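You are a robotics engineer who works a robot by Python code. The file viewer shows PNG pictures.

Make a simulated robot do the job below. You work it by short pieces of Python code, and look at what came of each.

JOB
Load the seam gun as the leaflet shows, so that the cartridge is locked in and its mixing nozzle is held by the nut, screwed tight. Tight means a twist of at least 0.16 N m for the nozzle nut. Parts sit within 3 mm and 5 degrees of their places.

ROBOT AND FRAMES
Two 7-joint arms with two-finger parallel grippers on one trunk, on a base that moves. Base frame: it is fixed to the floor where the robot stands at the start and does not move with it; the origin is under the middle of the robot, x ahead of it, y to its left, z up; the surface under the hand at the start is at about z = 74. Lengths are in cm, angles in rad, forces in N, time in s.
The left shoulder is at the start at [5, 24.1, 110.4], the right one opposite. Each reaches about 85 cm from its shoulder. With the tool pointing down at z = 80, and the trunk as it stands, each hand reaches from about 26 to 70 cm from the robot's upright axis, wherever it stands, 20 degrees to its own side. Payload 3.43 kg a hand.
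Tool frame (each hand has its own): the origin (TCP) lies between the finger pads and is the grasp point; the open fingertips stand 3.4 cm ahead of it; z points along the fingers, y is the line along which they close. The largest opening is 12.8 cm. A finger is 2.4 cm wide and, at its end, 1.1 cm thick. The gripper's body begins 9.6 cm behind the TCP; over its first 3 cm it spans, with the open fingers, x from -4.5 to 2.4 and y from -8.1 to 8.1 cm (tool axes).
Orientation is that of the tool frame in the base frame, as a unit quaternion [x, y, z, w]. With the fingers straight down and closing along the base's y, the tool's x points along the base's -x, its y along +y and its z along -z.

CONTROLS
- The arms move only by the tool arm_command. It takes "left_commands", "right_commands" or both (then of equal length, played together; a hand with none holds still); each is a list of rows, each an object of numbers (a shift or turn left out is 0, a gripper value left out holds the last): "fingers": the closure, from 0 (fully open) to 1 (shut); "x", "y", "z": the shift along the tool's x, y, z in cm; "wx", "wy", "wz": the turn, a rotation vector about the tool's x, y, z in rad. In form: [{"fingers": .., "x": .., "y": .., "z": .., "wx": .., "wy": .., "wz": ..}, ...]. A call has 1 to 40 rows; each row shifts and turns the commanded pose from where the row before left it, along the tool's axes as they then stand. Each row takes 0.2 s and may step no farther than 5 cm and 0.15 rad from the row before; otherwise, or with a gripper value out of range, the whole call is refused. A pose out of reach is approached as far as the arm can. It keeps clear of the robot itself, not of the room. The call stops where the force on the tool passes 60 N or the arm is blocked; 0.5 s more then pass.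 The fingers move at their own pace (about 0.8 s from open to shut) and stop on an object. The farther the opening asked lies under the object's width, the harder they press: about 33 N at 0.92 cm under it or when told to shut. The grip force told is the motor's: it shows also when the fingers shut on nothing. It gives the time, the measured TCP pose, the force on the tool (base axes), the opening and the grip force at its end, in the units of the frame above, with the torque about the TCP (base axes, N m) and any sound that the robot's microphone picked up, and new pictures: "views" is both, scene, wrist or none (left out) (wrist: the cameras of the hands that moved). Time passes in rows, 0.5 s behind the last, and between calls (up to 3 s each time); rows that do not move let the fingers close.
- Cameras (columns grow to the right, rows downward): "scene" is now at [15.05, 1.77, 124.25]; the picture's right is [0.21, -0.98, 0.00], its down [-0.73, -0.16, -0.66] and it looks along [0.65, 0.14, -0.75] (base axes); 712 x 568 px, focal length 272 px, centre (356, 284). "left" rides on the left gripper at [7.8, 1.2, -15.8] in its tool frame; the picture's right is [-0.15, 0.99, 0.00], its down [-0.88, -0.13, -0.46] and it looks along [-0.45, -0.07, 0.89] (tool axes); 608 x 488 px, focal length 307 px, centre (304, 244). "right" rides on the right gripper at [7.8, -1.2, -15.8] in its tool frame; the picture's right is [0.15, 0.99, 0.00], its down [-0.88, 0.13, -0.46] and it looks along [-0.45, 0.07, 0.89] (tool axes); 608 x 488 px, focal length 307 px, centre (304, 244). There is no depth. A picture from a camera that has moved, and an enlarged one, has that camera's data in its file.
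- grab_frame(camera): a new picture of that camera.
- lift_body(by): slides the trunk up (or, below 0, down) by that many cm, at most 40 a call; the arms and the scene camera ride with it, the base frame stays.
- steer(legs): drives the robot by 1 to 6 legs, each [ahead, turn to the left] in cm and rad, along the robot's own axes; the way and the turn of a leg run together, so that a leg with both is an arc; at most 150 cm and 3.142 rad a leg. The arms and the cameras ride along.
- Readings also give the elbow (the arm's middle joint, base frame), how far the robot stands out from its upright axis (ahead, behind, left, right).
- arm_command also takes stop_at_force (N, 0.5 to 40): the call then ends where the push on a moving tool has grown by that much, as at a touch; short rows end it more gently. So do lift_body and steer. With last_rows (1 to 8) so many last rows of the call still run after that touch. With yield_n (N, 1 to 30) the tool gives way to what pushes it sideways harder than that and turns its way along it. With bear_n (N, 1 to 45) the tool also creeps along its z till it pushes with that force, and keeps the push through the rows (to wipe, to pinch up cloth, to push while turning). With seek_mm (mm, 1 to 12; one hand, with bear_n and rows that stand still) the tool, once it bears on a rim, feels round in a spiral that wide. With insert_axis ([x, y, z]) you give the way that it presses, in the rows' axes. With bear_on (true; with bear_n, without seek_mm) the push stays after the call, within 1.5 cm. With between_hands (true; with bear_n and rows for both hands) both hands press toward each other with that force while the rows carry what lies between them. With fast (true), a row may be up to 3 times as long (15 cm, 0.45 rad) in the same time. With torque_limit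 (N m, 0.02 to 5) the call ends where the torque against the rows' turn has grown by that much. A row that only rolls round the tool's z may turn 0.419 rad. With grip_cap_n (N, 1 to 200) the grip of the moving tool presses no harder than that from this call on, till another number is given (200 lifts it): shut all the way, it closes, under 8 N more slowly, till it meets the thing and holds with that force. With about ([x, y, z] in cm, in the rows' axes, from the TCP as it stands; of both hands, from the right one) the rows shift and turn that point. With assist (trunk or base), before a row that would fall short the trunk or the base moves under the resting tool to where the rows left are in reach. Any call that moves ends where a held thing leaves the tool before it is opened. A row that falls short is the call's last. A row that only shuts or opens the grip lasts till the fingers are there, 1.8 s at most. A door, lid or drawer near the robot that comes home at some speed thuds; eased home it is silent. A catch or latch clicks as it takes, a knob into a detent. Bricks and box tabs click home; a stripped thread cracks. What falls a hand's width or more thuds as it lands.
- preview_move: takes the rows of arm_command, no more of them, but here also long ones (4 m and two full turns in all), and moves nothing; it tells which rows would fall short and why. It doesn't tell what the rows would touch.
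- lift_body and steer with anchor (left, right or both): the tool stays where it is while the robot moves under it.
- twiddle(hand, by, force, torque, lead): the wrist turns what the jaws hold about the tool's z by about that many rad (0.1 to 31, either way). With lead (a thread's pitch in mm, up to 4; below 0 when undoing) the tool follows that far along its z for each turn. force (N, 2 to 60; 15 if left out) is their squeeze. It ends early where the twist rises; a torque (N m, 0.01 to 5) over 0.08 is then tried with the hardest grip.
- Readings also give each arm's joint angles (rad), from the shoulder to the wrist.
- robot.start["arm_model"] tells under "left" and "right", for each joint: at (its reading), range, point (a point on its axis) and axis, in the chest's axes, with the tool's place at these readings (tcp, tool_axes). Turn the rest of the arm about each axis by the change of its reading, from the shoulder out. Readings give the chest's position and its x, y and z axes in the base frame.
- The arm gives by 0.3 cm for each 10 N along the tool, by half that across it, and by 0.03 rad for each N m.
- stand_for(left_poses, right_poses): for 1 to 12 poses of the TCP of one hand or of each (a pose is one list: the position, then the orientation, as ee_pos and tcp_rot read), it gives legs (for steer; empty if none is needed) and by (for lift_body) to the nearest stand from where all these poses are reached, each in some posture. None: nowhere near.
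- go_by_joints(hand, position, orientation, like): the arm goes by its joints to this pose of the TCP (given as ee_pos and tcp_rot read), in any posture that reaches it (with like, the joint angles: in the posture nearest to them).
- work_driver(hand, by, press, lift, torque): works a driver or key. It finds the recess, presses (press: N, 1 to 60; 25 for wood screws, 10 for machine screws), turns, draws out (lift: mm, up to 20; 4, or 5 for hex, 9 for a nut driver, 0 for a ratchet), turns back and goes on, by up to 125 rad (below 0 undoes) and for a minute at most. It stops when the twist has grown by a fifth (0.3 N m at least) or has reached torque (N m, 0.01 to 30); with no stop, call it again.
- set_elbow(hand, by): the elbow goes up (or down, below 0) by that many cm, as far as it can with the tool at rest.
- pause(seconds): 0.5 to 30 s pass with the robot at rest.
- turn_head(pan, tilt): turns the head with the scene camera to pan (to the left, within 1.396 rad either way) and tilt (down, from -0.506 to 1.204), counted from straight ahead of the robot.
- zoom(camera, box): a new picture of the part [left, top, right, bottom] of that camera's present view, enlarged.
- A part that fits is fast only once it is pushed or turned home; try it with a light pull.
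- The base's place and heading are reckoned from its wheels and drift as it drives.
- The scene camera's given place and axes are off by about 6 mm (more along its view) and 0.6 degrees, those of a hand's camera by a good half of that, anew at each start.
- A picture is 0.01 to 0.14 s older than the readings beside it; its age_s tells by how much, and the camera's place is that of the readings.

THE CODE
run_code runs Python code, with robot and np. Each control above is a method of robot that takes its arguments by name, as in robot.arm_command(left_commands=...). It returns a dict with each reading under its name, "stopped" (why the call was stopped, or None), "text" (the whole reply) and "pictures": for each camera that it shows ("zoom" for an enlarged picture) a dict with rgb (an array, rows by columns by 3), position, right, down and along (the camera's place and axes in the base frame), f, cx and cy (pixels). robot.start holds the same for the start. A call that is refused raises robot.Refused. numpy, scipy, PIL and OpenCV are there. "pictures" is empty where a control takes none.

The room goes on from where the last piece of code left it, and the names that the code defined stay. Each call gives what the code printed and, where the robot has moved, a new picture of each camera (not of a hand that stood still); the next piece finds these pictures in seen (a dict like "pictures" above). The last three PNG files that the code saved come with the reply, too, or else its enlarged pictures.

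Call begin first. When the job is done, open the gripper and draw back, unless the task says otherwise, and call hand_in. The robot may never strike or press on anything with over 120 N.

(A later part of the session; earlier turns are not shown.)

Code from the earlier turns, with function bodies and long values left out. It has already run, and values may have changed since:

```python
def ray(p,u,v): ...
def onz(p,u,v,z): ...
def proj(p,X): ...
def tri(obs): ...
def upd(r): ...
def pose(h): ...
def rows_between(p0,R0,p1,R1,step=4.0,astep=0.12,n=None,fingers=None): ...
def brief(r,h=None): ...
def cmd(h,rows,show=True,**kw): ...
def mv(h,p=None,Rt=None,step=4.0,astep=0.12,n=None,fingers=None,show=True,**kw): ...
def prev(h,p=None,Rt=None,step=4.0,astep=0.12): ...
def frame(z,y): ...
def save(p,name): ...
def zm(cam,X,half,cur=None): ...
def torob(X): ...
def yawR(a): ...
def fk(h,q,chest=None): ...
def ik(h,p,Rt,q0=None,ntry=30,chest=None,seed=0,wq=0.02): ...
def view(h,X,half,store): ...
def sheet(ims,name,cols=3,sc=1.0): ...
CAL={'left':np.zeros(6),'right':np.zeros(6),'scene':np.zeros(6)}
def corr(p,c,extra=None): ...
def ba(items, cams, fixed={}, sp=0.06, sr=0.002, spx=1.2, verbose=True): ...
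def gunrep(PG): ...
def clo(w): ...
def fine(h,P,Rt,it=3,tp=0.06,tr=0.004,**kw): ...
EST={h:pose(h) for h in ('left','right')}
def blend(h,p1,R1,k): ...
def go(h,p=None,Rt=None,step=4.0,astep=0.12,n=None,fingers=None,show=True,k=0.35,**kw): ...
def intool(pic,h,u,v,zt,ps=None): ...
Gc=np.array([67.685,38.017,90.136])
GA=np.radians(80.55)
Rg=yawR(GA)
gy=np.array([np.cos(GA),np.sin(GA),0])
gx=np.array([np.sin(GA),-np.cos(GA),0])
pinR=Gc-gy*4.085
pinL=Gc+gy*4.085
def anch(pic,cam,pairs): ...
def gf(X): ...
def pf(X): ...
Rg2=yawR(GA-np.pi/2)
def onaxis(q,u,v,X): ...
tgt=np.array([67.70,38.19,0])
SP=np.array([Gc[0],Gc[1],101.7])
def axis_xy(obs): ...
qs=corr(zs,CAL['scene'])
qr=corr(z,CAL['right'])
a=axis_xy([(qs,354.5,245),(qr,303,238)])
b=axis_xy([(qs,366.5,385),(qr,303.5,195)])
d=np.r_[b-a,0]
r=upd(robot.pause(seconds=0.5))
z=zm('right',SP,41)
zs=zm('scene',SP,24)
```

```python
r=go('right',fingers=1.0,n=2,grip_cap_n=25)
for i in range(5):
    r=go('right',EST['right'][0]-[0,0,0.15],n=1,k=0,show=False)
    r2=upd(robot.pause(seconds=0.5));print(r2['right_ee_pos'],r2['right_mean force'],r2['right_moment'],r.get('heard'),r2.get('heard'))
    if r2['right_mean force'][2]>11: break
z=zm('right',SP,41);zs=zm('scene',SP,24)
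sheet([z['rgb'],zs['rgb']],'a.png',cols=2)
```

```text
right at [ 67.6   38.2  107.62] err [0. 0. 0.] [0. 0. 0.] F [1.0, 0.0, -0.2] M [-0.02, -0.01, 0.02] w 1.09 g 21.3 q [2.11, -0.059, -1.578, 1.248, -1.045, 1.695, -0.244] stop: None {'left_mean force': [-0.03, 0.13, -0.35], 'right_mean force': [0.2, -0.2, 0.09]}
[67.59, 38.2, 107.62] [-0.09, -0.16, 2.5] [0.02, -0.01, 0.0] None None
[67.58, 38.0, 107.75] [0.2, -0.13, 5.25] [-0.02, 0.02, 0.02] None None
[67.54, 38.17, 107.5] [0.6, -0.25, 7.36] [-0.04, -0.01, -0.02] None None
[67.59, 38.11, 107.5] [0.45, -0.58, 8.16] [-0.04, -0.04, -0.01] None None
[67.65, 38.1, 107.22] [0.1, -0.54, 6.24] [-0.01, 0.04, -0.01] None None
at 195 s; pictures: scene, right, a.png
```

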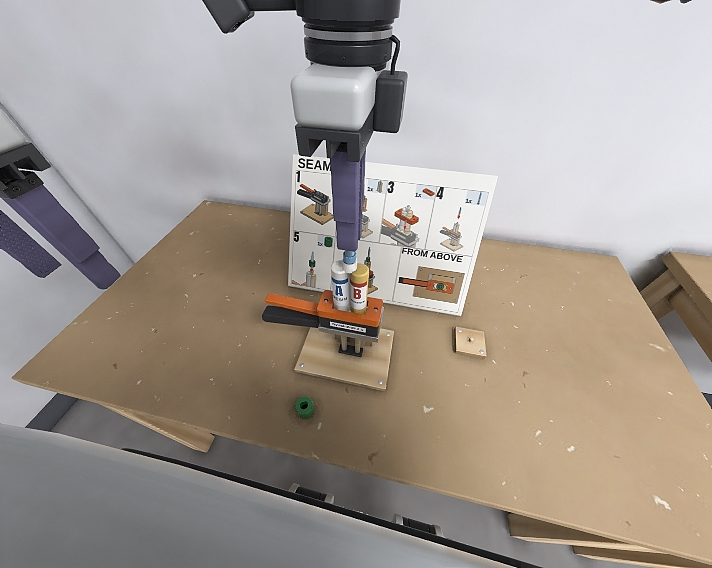

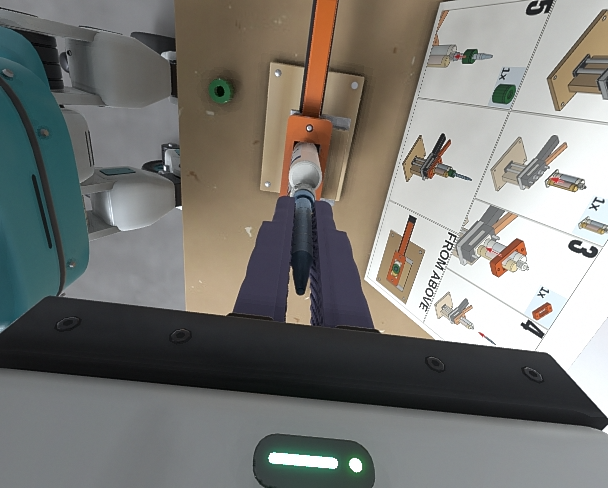

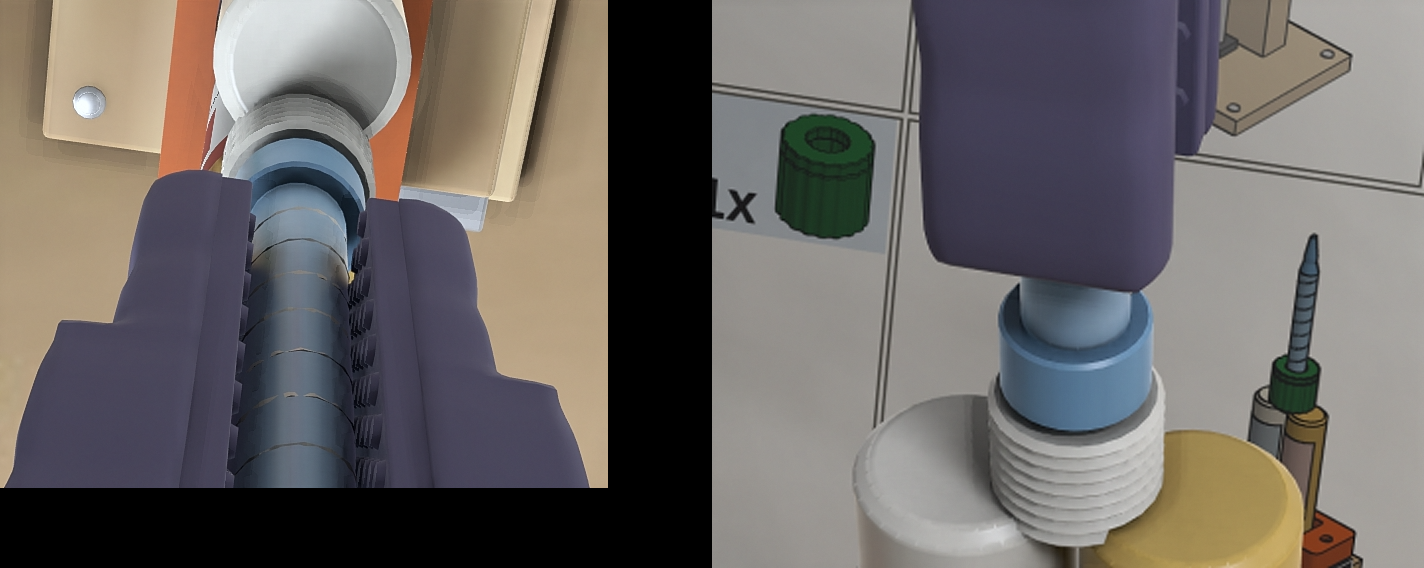

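```python
for i in range(5):
    r=go('right',EST['right'][0]-[0,0,0.13],n=1,k=0,show=False)
    r2=upd(robot.pause(seconds=0.5));print(r2['right_ee_pos'],r2['right_mean force'],r2['right_moment'],r.get('heard'),r2.get('heard'),EST['right'][0])
    if r2['right_mean force'][2]>12.5: break
z=zm('right',SP,41);zs=zm('scene',SP,24)
sheet([z['rgb'],zs['rgb']],'a.png',cols=2)
```

```text
[67.63, 38.08, 107.15] [0.62, -0.2, 5.77] [-0.05, 0.0, -0.04] snap None [ 67.6   38.2  106.74]
[67.62, 38.07, 107.15] [-0.06, -0.4, 8.8] [0.01, 0.0, -0.02] None None [ 67.62  38.07 107.15]
[67.61, 38.07, 107.15] [1.08, -0.43, 12.72] [-0.02, -0.05, 0.02] None None [ 67.62  38.07 107.02]
at 198 s; pictures: scene, a.png
```

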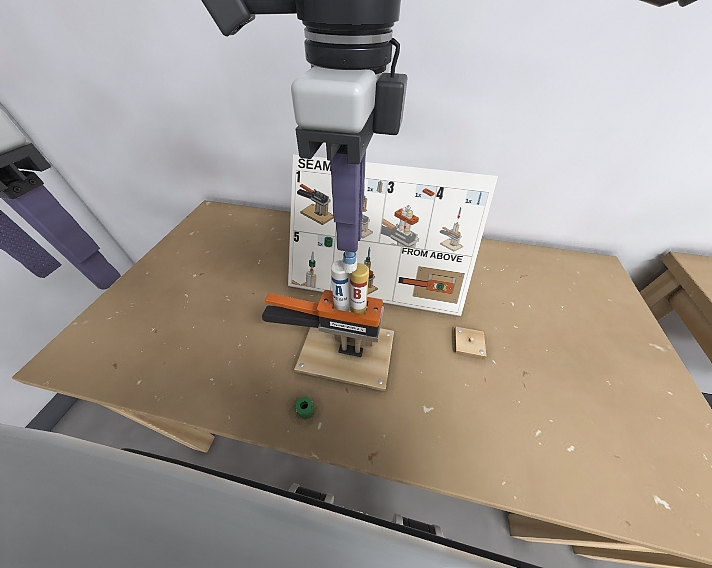

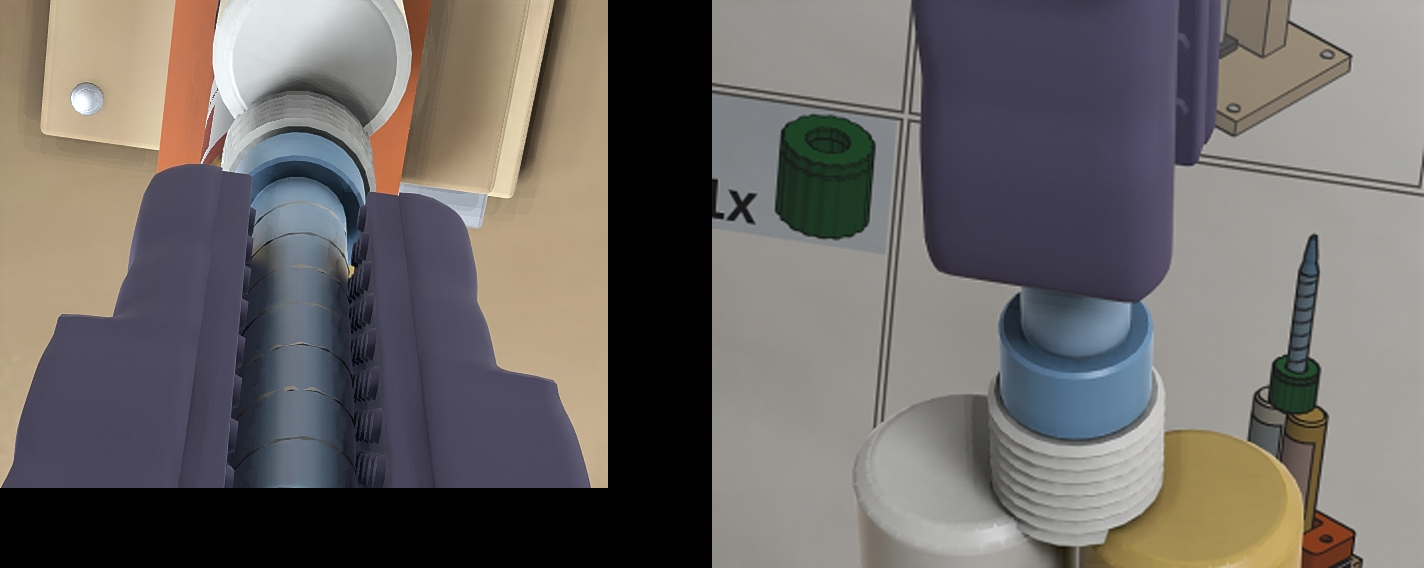

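```python
r=go('right',EST['right'][0]+[0,0,0.5],n=1,k=0)
r=go('right',fingers=clo(5.0),n=1)
EST['right']=pose('right')
r=go('right',EST['right'][0]-gy*7+[0,0,1],step=1.5)
r=go('right',[64,8,106])
s=corr(robot.grab_frame(camera='scene')['pictures']['scene'],CAL['scene'])
NU=onz(s,305,404,76.6);print(NU,torob(NU))
zs=zm('scene',[Gc[0],Gc[1],101],85);zs4=zm('scene',NU-[0,0,1],24)
sheet([zs['rgb'],zs4['rgb']],'a.png',cols=2)
for a in (GA,GA-np.pi/2,GA-np.pi):
    for P in ([NU[0],NU[1],78.5],[Gc[0],Gc[1],117],[Gc[0],Gc[1],104]):
        sol=ik('left',np.array(P),yawR(a),q0=np.array([2.2,0.6,-2,1.8,2.1,-1.5,a-0.2]),ntry=1)
        print(np.round(P,1),round(a,2),[(round(m,2),qq,fk('left',qq)[2][3]) for m,qq in sol])
```

```text
right at [ 67.64  38.08 107.15] err [ 0.02  0.01 -0.37] [ 0.     0.003 -0.001] F [-0.7, -0.1, 1.8] M [0.03, 0.01, 0.03] w 1.09 g 22.0 q [2.101, -0.056, -1.583, 1.26, -1.051, 1.684, -0.237] stop: None {}
right at [ 67.57  38.01 107.01] err [-0.05 -0.06 -0.51] [ 0.     0.006 -0.001] F [-0.1, 0.4, 0.1] M [0.03, -0.01, -0.01] w 5.04 g 0.1 q [2.1, -0.056, -1.583, 1.264, -1.052, 1.682, -0.237] stop: None {'left_mean force': [-0.05, -0.31, -0.08], 'right_mean force': [0.2, 0.36, 0.91]}
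right at [ 66.5   31.07 108.12] err [ 0.079 -0.035  0.11 ] [ 0.003 -0.003 -0.   ] F [0.5, 0.6, 0.2] M [0.01, 0.02, -0.01] w 5.04 g 0.1 q [2.108, 0.166, -1.567, 1.466, -1.049, 1.707, -0.244] stop: None {}
right at [ 64.     8.21 106.13] err [0.   0.21 0.13] [ 0.002 -0.002 -0.   ] F [0.0, -0.7, 0.5] M [0.01, -0.01, -0.01] w 5.04 g 0.0 q [2.087, 0.82, -1.616, 1.782, -1.147, 1.812, -0.578] stop: None {}
[56.777 45.333 76.6  ] [28.123 13.343 76.6  ]
[56.8 45.3 78.5] 1.41 [(np.float64(0.15), array([ 1.449,  0.716, -1.8  ,  2.367,  1.284, -1.424,  1.697]), array([ 63.427,  74.244, 107.04 ]))]
[ 67.7  38.  117. ] 1.41 [(np.float64(0.2), array([ 2.403,  0.351, -1.752,  1.418,  2.326, -1.806,  1.1  ]), array([ 57.597,  65.096, 132.265]))]
[ 67.7  38.  104. ] 1.41 [(np.float64(0.42), array([ 2.161,  0.457, -1.738,  1.751,  2.106, -1.584,  1.266]), array([ 61.789,  67.474, 126.173]))]
[56.8 45.3 78.5] -0.16 [(np.float64(0.15), array([ 1.455,  0.714, -1.806,  2.367,  1.285, -1.42 ,  0.127]), array([ 63.463,  74.206, 107.17 ]))]
[ 67.7  38.  117. ] -0.16 [(np.float64(0.2), array([ 2.403,  0.351, -1.752,  1.418,  2.326, -1.806, -0.471]), array([ 57.602,  65.087, 132.262]))]
[ 67.7  38.  104. ] -0.16 [(np.float64(0.42), array([ 2.16 ,  0.457, -1.737,  1.75 ,  2.106, -1.585, -0.305]), array([ 61.8  ,  67.467, 126.159]))]
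[56.8 45.3 78.5] -1.74 [(np.float64(0.15), array([ 1.457,  0.714, -1.808,  2.367,  1.286, -1.418, -1.443]), array([ 63.476,  74.19 , 107.209]))]
[ 67.7  38.  117. ] -1.74 [(np.float64(0.19), array([ 2.392,  0.353, -1.735,  1.418,  2.316, -1.814, -2.034]), array([ 57.816,  65.097, 132.046]))]
[ 67.7  38.  104. ] -1.74 [(np.float64(0.42), array([ 2.151,  0.458, -1.726,  1.751,  2.099, -1.592, -1.871]), array([ 61.922,  67.477, 125.951]))]
at 202 s; pictures: scene, right, a.png
```

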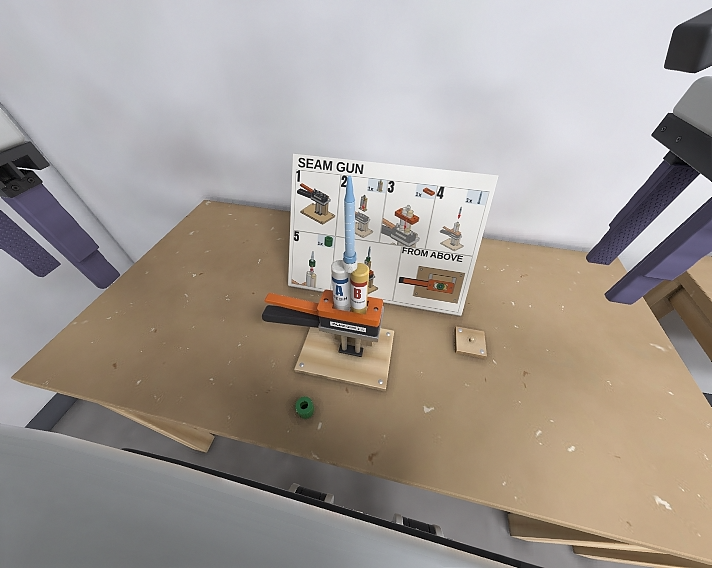

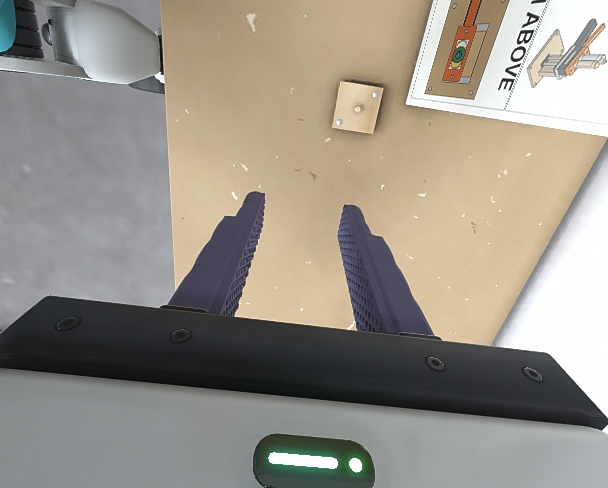

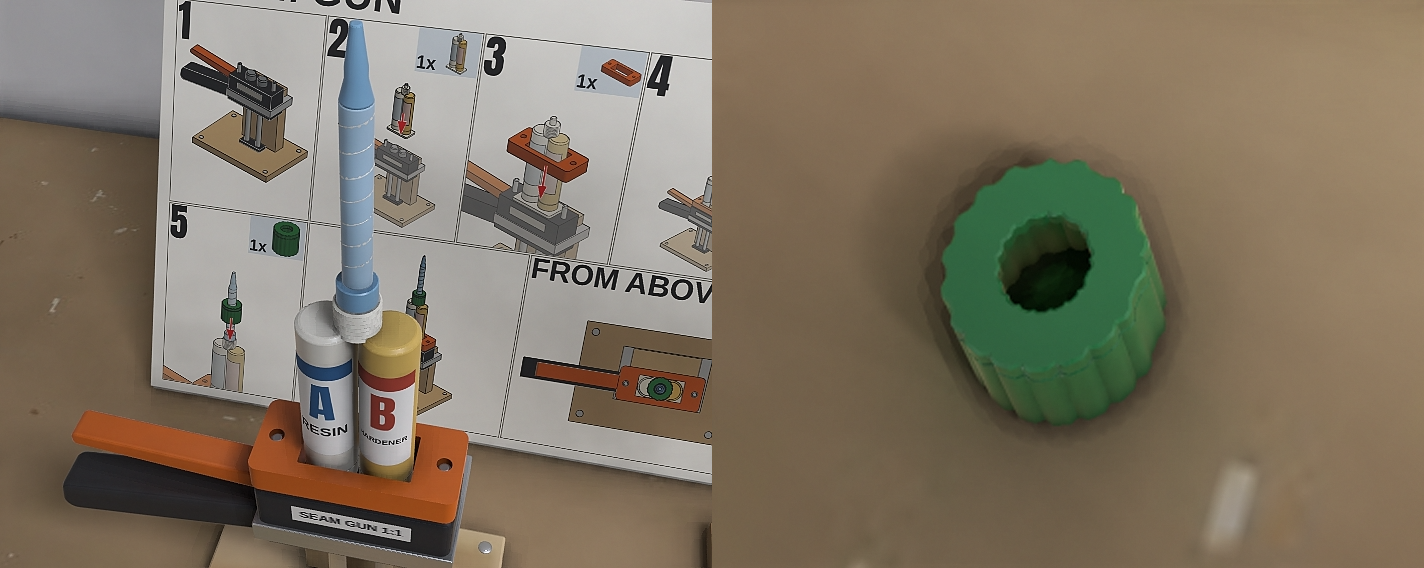

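```python
r=upd(robot.steer(legs=[[-7,0]]));print(r['robot x, y, heading'],r['stopped'])
EST={h:pose(h) for h in ('left','right')}
VU=[]
for P,a in (([55,50,96],GA),([55.5,45.5,86],GA)):
    if 'every row' not in prev('left',P,yawR(a))['text']: break
    r=go('left',P,yawR(a),step=3,fingers=clo(6)); robot.pause(seconds=0.5); view('left',NU,41,VU)
zs4=zm('scene',NU-[0,0,1],24);zs=zm('scene',Gc,60)
sheet([v['z']['rgb'] for v in VU]+[zs4['rgb'],zs['rgb']],'a.png',cols=2)
```

```text
[20.05, 38.31, -0.18] None
every row is in reach
left at [54.8  49.86 95.89] err [-0.2  -0.14 -0.11] [-0.002  0.002  0.003] F [-0.7, -0.5, 0.0] M [0.01, 0.01, -0.03] w 6.03 g 0.0 q [2.339, 0.803, -2.07, 2.267, 2.033, -1.33, 1.292] stop: None {}
every row is in reach
left at [55.35 45.54 85.99] err [-0.15  0.04 -0.01] [0.002 0.002 0.001] F [0.6, 0.4, 0.4] M [-0.01, -0.02, -0.01] w 6.03 g 0.1 q [2.117, 0.572, -2.19, 2.225, 1.785, -1.073, 1.468] stop: None {}
at 208 s; pictures: scene, right, left, a.png
```

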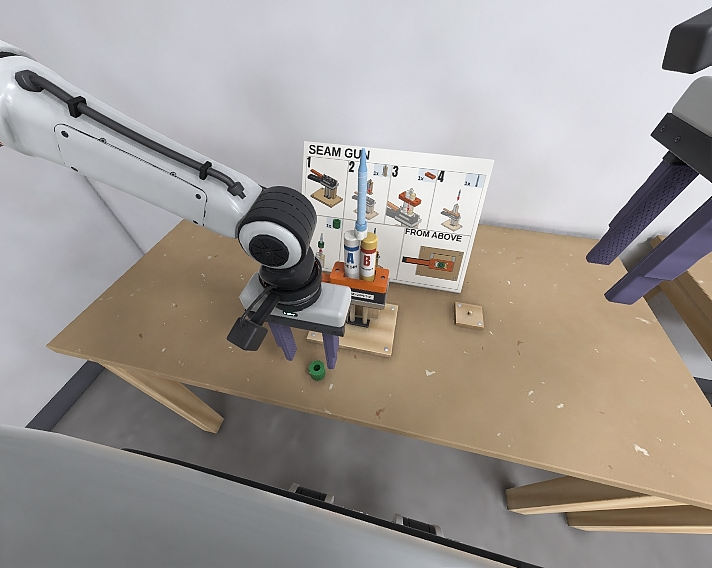

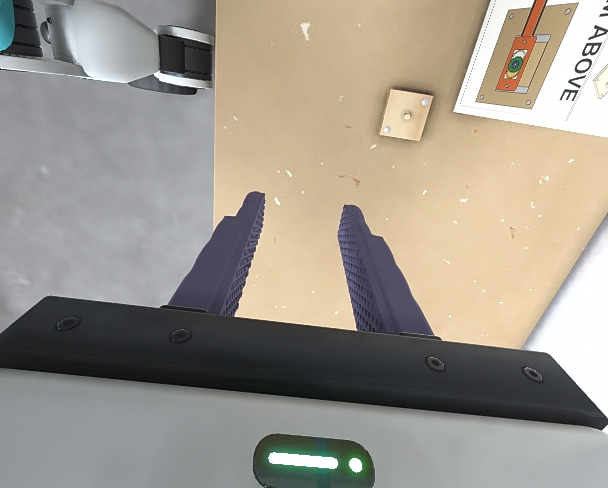

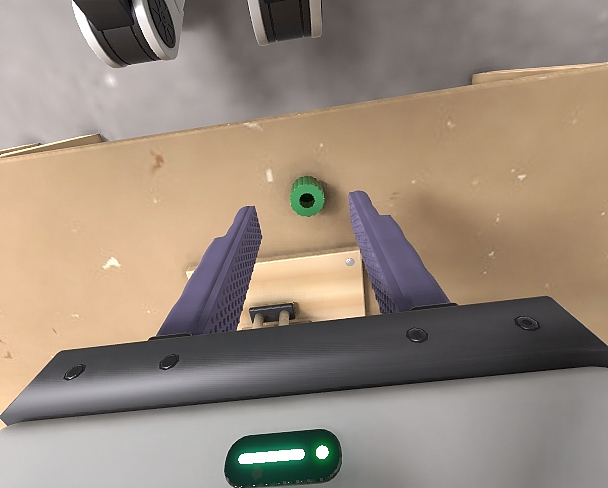

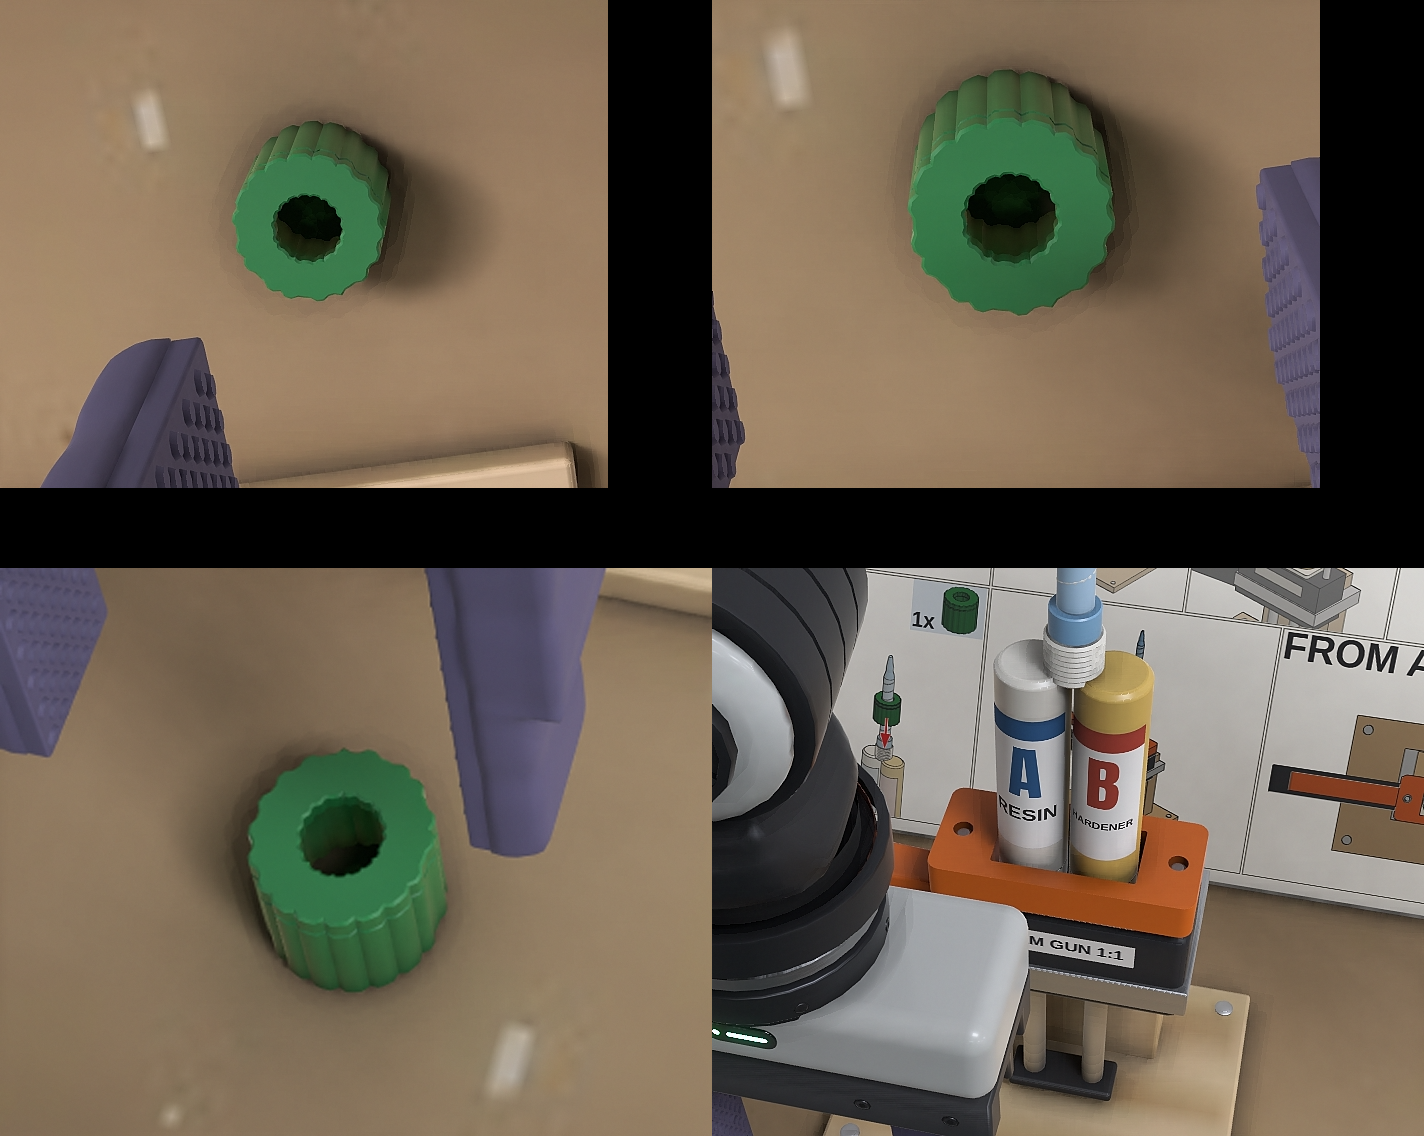

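```python
q0,q1,q2=corr(VU[0]['z'],CAL['left']),corr(VU[1]['z'],CAL['left']),corr(zs4,CAL['scene'])
X,e=tri([(q0,308,227),(q1,298,217),(q2,342,269)]);print(X,e)
print('dia',np.linalg.norm(onz(q1,197,217,X[2])-onz(q1,402,217,X[2])),'hole',np.linalg.norm(onz(q1,250,217,X[2])-onz(q1,345,217,X[2])))
a=onz(q2,345,357,X[2]);b=onaxis(q2,356,423,a);print('front rim top/bottom',a,b)
print(onz(q0,308,227,76.8),onz(q1,298,217,76.8))
qs=corr(zs,CAL['scene']);print('gun drift',onz(qs,251,260,91.05)-pinL,onz(qs,466,295,91.05)-pinR)
NU=X
```

```text
[56.556 45.403 76.656] [np.float64(0.08376162836909125), np.float64(0.10049149768794274), np.float64(0.04480267070204452)]
dia 2.9434909495692847 hole 1.3640651155629555
front rim top/bottom [55.115 45.196 76.656] [55.087 45.268 74.133]
[56.596 45.468 76.8  ] [56.446 45.338 76.8  ]
gun drift [-0.075 -0.014  0.3  ] [-0.109  0.044  0.3  ]
at 208 s; pictures: none, as the robot has not moved
```

```python
NU=np.array([56.53,45.39,76.65])
r=go('left',[NU[0],NU[1],82],Rg,step=1.2,fingers=clo(5),stop_at_force=4)
r=upd(robot.pause(seconds=1.5))
v=view('left',NU,41,VU)
def nut_top(pic):
    im=np.asarray(pic['rgb']).astype(float);g=(im[...,1]-im[...,0]>25)&(im[...,1]-im[...,2]>10)
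    return g
g=nut_top(v['z']);ys,xs=np.nonzero(g);print(xs.min(),xs.max(),ys.min(),ys.max())
```

```text
left at [56.57 45.39 81.88] err [ 0.04  0.   -0.12] [0.    0.004 0.001] F [0.2, 0.0, -0.5] M [0.02, 0.04, -0.01] w 5.05 g 0.1 q [1.991, 0.552, -2.227, 2.169, 1.656, -1.028, 1.491] stop: None {}
188 433 62 347
at 211 s; pictures: scene, left, 369_zoom.png
```

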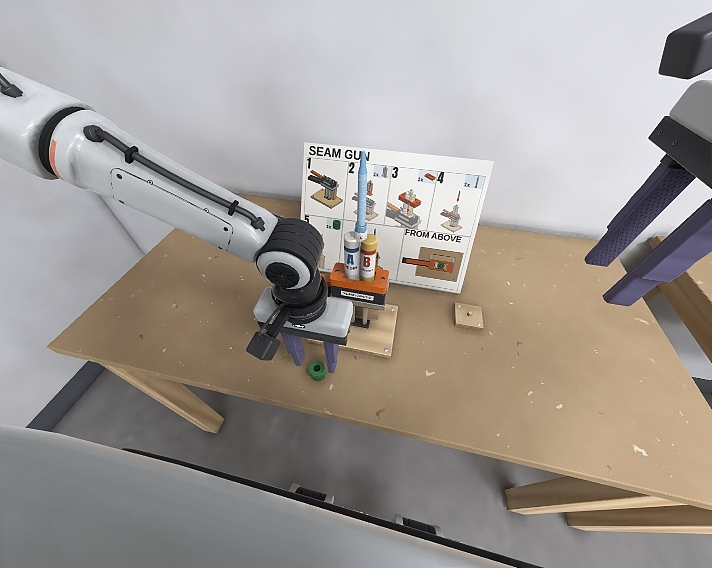

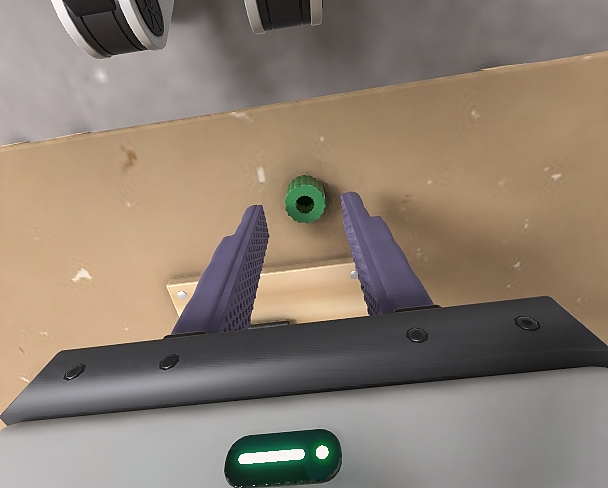

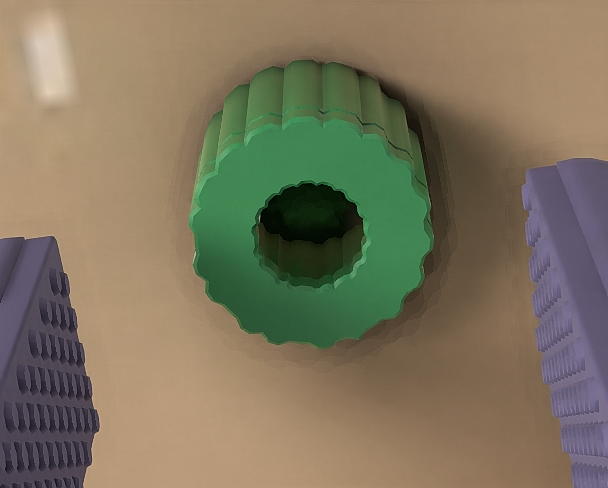

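```python
zt=EST['left'][0][2]
t=intool(v['z'],'left',310,235,zt-76.65);print(t)
P=EST['left'][0]+EST['left'][1].apply([t[0],t[1]+0.05,0]);P[2]=78.2
r=go('left',P,Rg,step=0.7,stop_at_force=4)
r=go('left',fingers=clo(3.6),n=1)
r=go('left',fingers=1.0,n=1,grip_cap_n=16)
r=go('left',n=2)
zU=EST['left'][0][2];print(zU)
z0=zm('left',NU,41);ps0=pose('left')
r=go('left',EST['left'][0]+[0,0,4],step=1)
z=zm('left',NU+[0,0,4],41)
sheet([z0['rgb'],z['rgb']],'a.png',cols=2)
```

```text
[-0.037  0.071  5.308]
left at [56.74 45.62 78.23] err [0.139 0.117 0.03 ] [0.    0.002 0.001] F [0.0, 0.2, 0.0] M [0.02, -0.03, 0.0] w 5.05 g 0.0 q [1.868, 0.557, -2.218, 2.138, 1.532, -1.026, 1.524] stop: None {}
left at [56.71 45.61 78.22] err [0.06  0.066 0.01 ] [-0.001 -0.007  0.001] F [0.4, 0.6, -0.5] M [-0.01, 0.01, 0.0] w 3.84 g 0.0 q [1.869, 0.555, -2.22, 2.147, 1.518, -1.026, 1.539] stop: None {'left_mean force': [0.3, 0.01, -0.22], 'right_mean force': [0.04, -0.38, 0.07]}
left at [56.71 45.61 78.21] err [ 0.039  0.043 -0.004] [-0.    -0.004  0.   ] F [-0.2, -1.6, -0.5] M [-0.03, 0.01, -0.01] w 2.91 g 16.0 q [1.868, 0.555, -2.22, 2.147, 1.518, -1.026, 1.539] stop: None {'left_mean force': [-0.17, -0.03, -0.05], 'right_mean force': [0.03, -0.35, 0.33]}
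left at [56.71 45.61 78.21] err [ 0.026  0.028 -0.002] [-0.    -0.003  0.   ] F [0.2, 0.0, 0.6] M [0.0, -0.02, -0.01] w 2.89 g 16.1 q [1.868, 0.555, -2.22, 2.147, 1.518, -1.026, 1.539] stop: None {'left_mean force': [-0.23, 0.0, -0.05], 'right_mean force': [0.12, -0.36, -0.08]}
78.2116160625
left at [56.55 45.54 82.37] err [-0.143 -0.052  0.158] [-0.    -0.002  0.   ] F [-0.2, -0.7, 1.0] M [0.01, 0.02, 0.02] w 2.89 g 15.7 q [1.951, 0.593, -2.155, 2.182, 1.627, -1.098, 1.497] stop: None {}
at 217 s; pictures: scene, left, a.png
```

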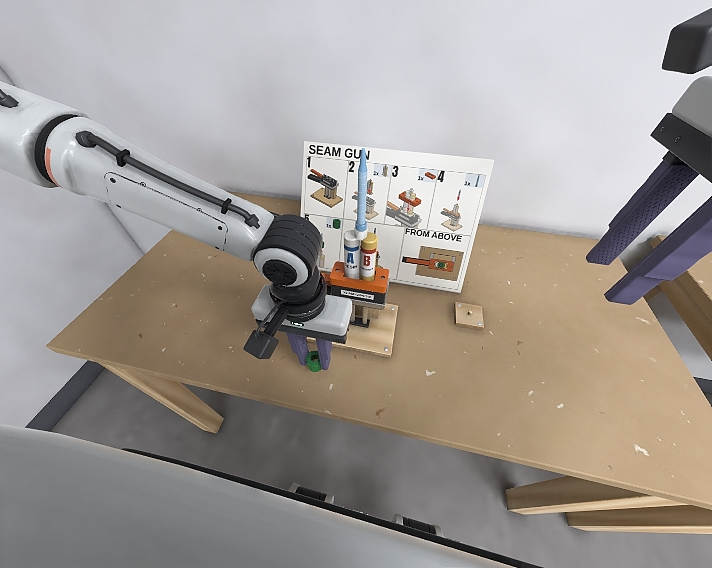

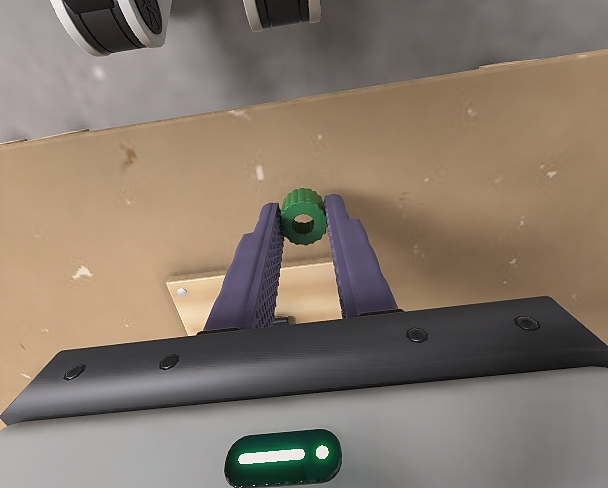

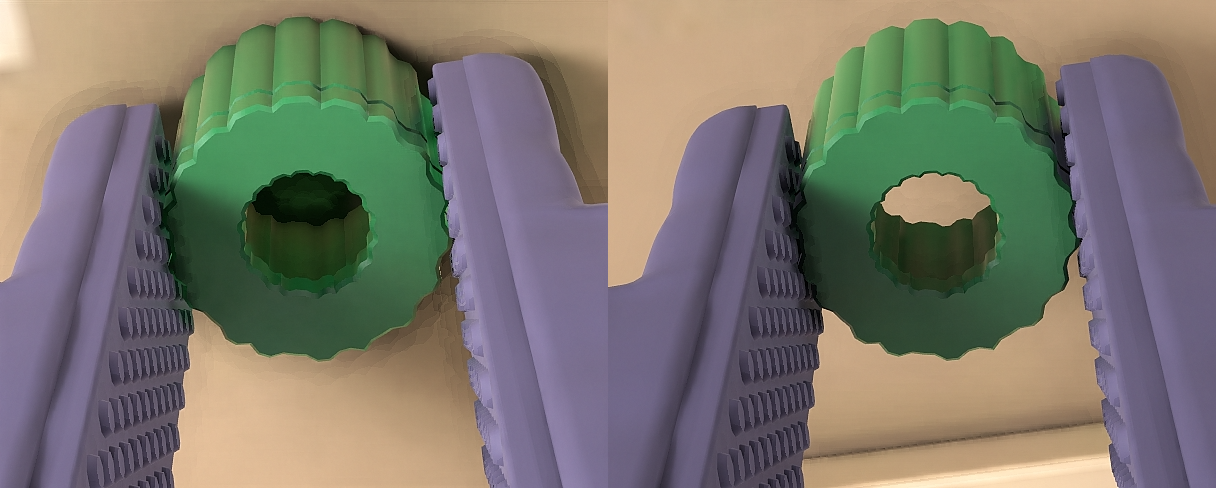

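```python
nt=intool(z,'left',935-608,234,1.56);print('nut in tool',nt)
r=go('left',[55,48,105],step=3.5)
prev('left',[62,45,119],Rg2)
r=go('left',[60,46,118.5],yawR(0.6),step=3.5)
pr=prev('left',[Gc[0]-0.1,Gc[1],118],Rg2)
if 'every row' in pr['text']:
    r=go('left',[Gc[0]-0.1,Gc[1],118],Rg2,step=2)
    TP=np.array([Gc[0],Gc[1],112.1])
    z=zm('left',TP+[0,0,2],50);zs=zm('scene',TP,40)
    sheet([z['rgb'],zs['rgb']],'a.png',cols=2)
```

```text
nut in tool [0.006 0.08  1.56 ]
left at [ 55.14  47.9  104.92] err [ 0.14 -0.1  -0.08] [0.002 0.003 0.002] F [0.4, -0.5, -0.1] M [0.02, 0.01, -0.02] w 2.89 g 15.5 q [2.379, 0.744, -1.84, 2.087, 2.218, -1.56, 1.274] stop: None {}
every row is in reach
left at [ 60.08  45.81 118.53] err [ 0.08 -0.19  0.03] [ 0.001  0.006 -0.001] F [0.5, 0.3, -0.2] M [0.02, 0.01, 0.0] w 2.89 g 15.7 q [2.384, 0.543, -1.649, 1.531, 2.283, -1.925, 0.3] stop: None {}
every row is in reach
left at [ 67.5   37.91 117.91] err [-0.085 -0.107 -0.09 ] [ 0.001 -0.002 -0.006] F [-0.3, 0.1, -0.1] M [0.02, 0.02, 0.03] w 2.89 g 15.6 q [2.255, 0.23, -1.665, 1.087, 2.145, -1.927, -0.634] stop: None {}
at 223 s; pictures: scene, left, a.png
```

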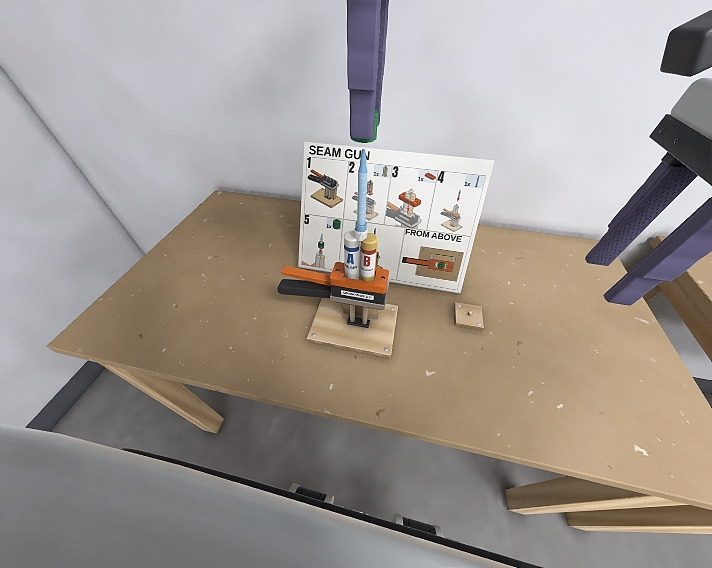

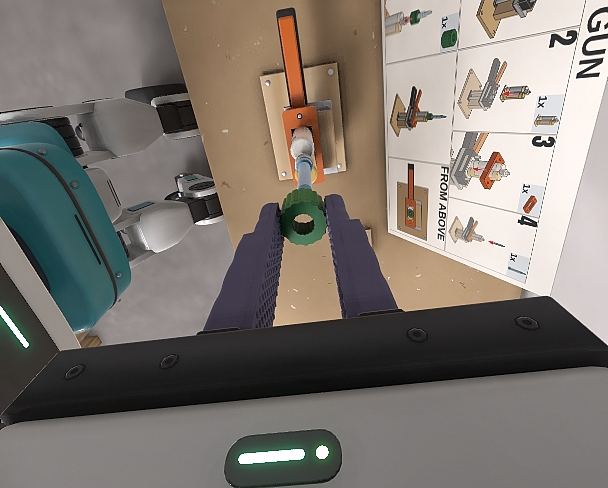

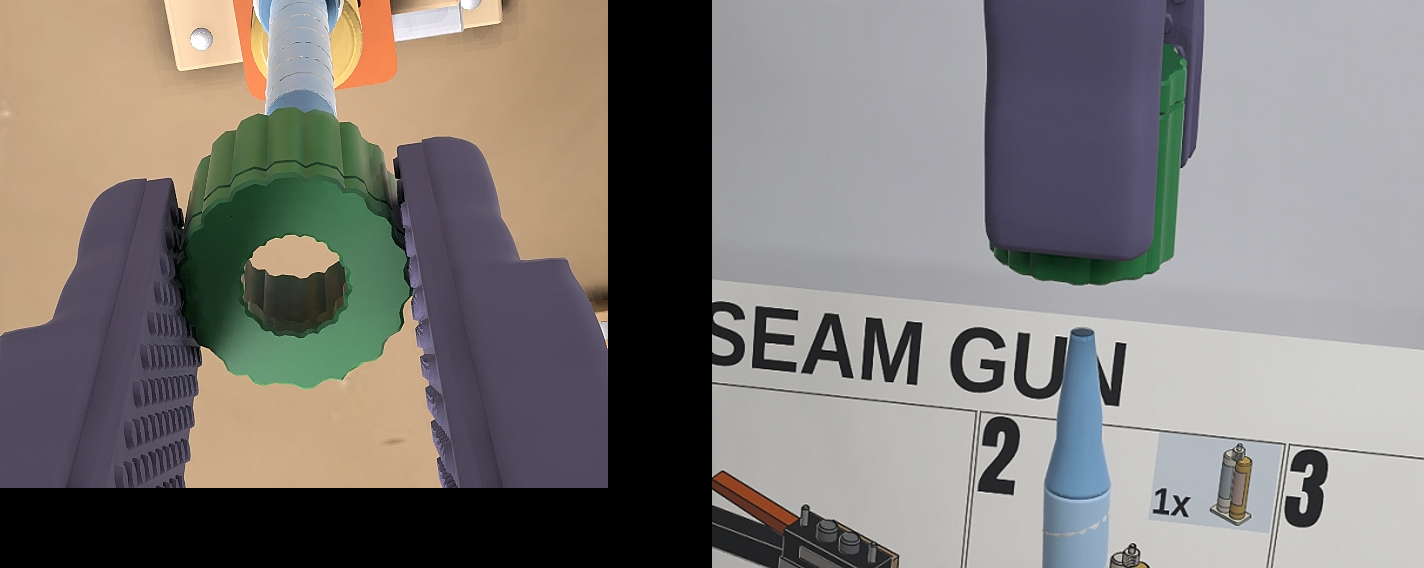

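```python
qs=corr(zs,CAL['scene']);ql=corr(z,CAL['left'])
a=axis_xy([(qs,369.5,245),(ql,295,285)]);b=axis_xy([(qs,370,332),(ql,301,90)]);d=np.r_[b-a,0];print(a,b,d@gx,d@gy)
P=EST['left'][0]+d;P[2]=113.6
r=go('left',P,Rg2,step=0.5,stop_at_force=2.5,k=0.15)
z=zm('left',TP,50);zs=zm('scene',TP-[0,0,2],40)
sheet([z['rgb'],zs['rgb']],'a.png',cols=2)
```

```text
[67.535 37.996] [67.67  37.954] 0.13956600810063088 -0.020094098703424348
left at [ 67.79  38.01 113.56] err [ 0.1    0.073 -0.04 ] [-0.    -0.003 -0.002] F [-0.9, -0.9, -0.9] M [0.02, -0.04, 0.0] w 2.89 g 16.2 q [2.21, 0.283, -1.695, 1.223, 2.131, -1.831, -0.586] stop: None {}
at 225 s; pictures: scene, left, a.png
```

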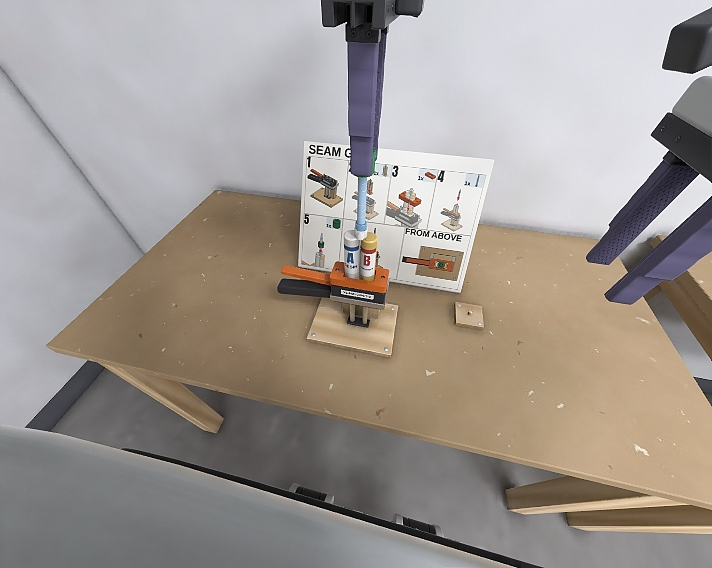

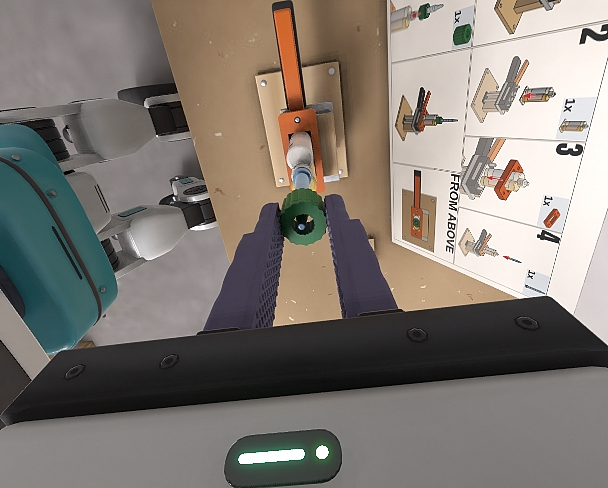

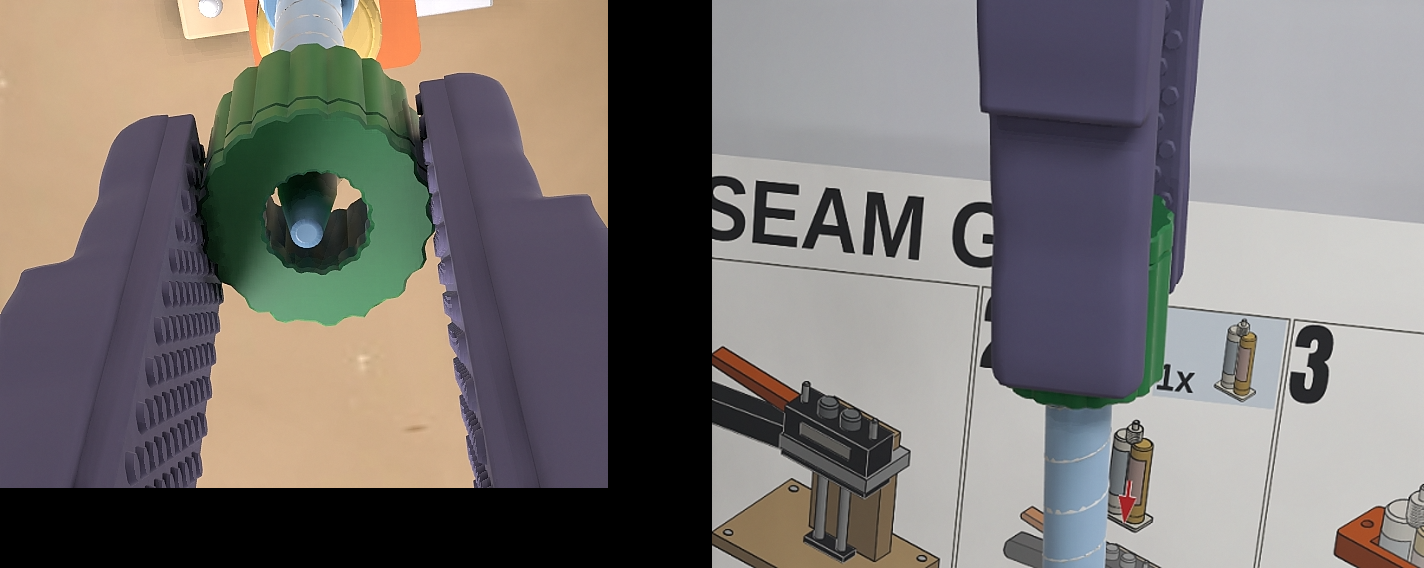

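```python
zt=EST['left'][0][2]
t=intool(z,'left',307,234,zt-112.1);h=intool(z,'left',318,221,1.56);print(t,h)
P=EST['left'][0]+gx*(t[1]-h[1])-gy*0.04
r=go('left',P,n=1,k=0)
P[2]=110.3
r=go('left',P,step=0.3,stop_at_force=2.5,k=0.0)
z=zm('left',EST['left'][0]-[0,0,1.5],50);zs=zm('scene',TP-[0,0,6],40)
sheet([z['rgb'],zs['rgb']],'a.png',cols=2)
```

```text
[-0.025 -0.075  1.494] [0.102 0.084 1.56 ]
left at [ 67.59  37.91 113.51] err [ 0.048 -0.024 -0.084] [-0.    -0.002 -0.002] F [0.3, 0.0, 0.9] M [0.01, 0.0, -0.02] w 2.89 g 15.7 q [2.21, 0.286, -1.693, 1.23, 2.131, -1.829, -0.581] stop: None {}
left at [ 67.64  38.02 110.28] err [ 0.098  0.086 -0.02 ] [-0.    -0.002 -0.002] F [-0.8, 0.6, -0.7] M [0.02, 0.01, 0.01] w 2.89 g 16.1 q [2.175, 0.319, -1.723, 1.325, 2.112, -1.752, -0.55] stop: None {}
at 229 s; pictures: scene, left, a.png
```

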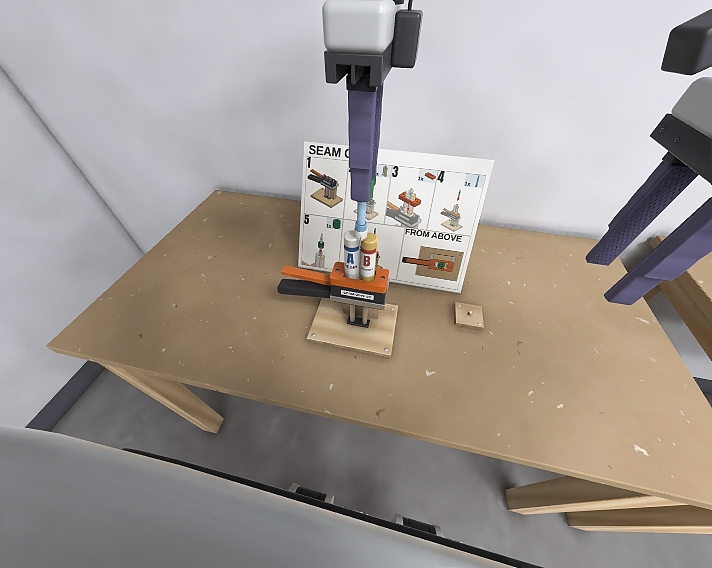

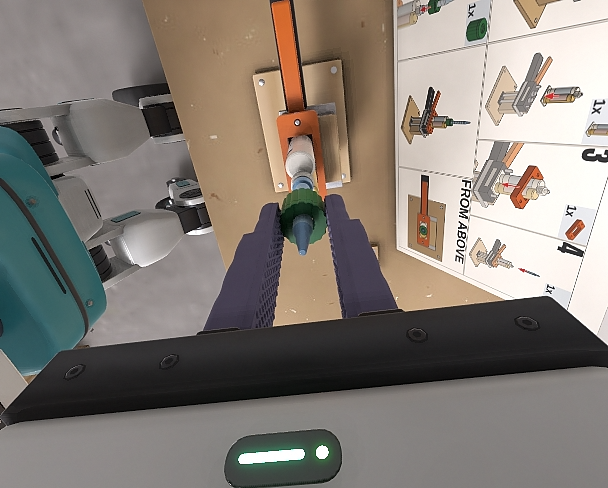

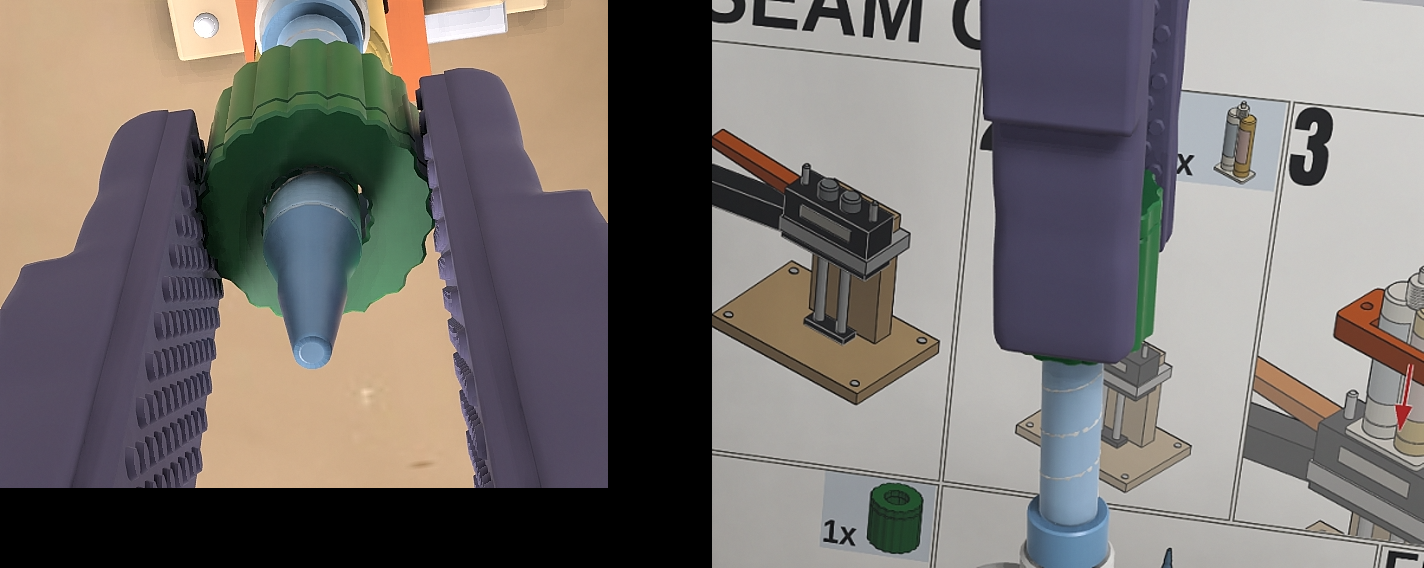

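```python
P=EST['left'][0]-gx*0.04;P[2]=106.2
r=go('left',P,step=0.4,stop_at_force=3,k=0.0)
if not r['stopped']:
    z1=zm('left',EST['left'][0]-[0,0,1.5],50);zs1=zm('scene',[Gc[0],Gc[1],102],26)
    P[2]=103.4
    r=go('left',P,step=0.12,stop_at_force=3,k=0.0)
r=upd(robot.pause(seconds=0.5));print(r['left_mean force'],r['left_moment'],r['left_ee_pos'])
z=zm('left',EST['left'][0]-[0,0,1.5],50);zs=zm('scene',[Gc[0],Gc[1],102],26)
sheet([z1['rgb'],zs1['rgb'],z['rgb'],zs['rgb']],'a.png',cols=2)
```

```text
left at [ 67.65  38.07 106.11] err [ 0.148  0.129 -0.09 ] [-0.    -0.005 -0.003] F [-1.1, 0.2, -0.4] M [0.02, 0.0, 0.01] w 2.89 g 15.8 q [2.128, 0.353, -1.756, 1.424, 2.079, -1.665, -0.515] stop: None {}
left at [ 67.62  37.97 104.65] err [0.118 0.029 1.25 ] [-0.001 -0.001 -0.003] F [0.8, 0.3, 0.1] M [-0.05, 0.04, -0.01] w 2.89 g 15.8 q [2.103, 0.363, -1.759, 1.454, 2.058, -1.639, -0.499] stop: stopped in row 15 (left hand): the force on the tool changed by as much as was asked; the commanded pose now lies on the row's line, as far along as the tool got {'stopped in row 15 (left hand)': "the force on the tool changed by as much as was asked; the commanded pose now lies on the row's line, as far along as the tool got"}
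[0.06, 0.19, 0.36] [0.0, 0.0, 0.02] [67.62, 37.97, 104.65]
at 235 s; pictures: scene, left, a.png
```

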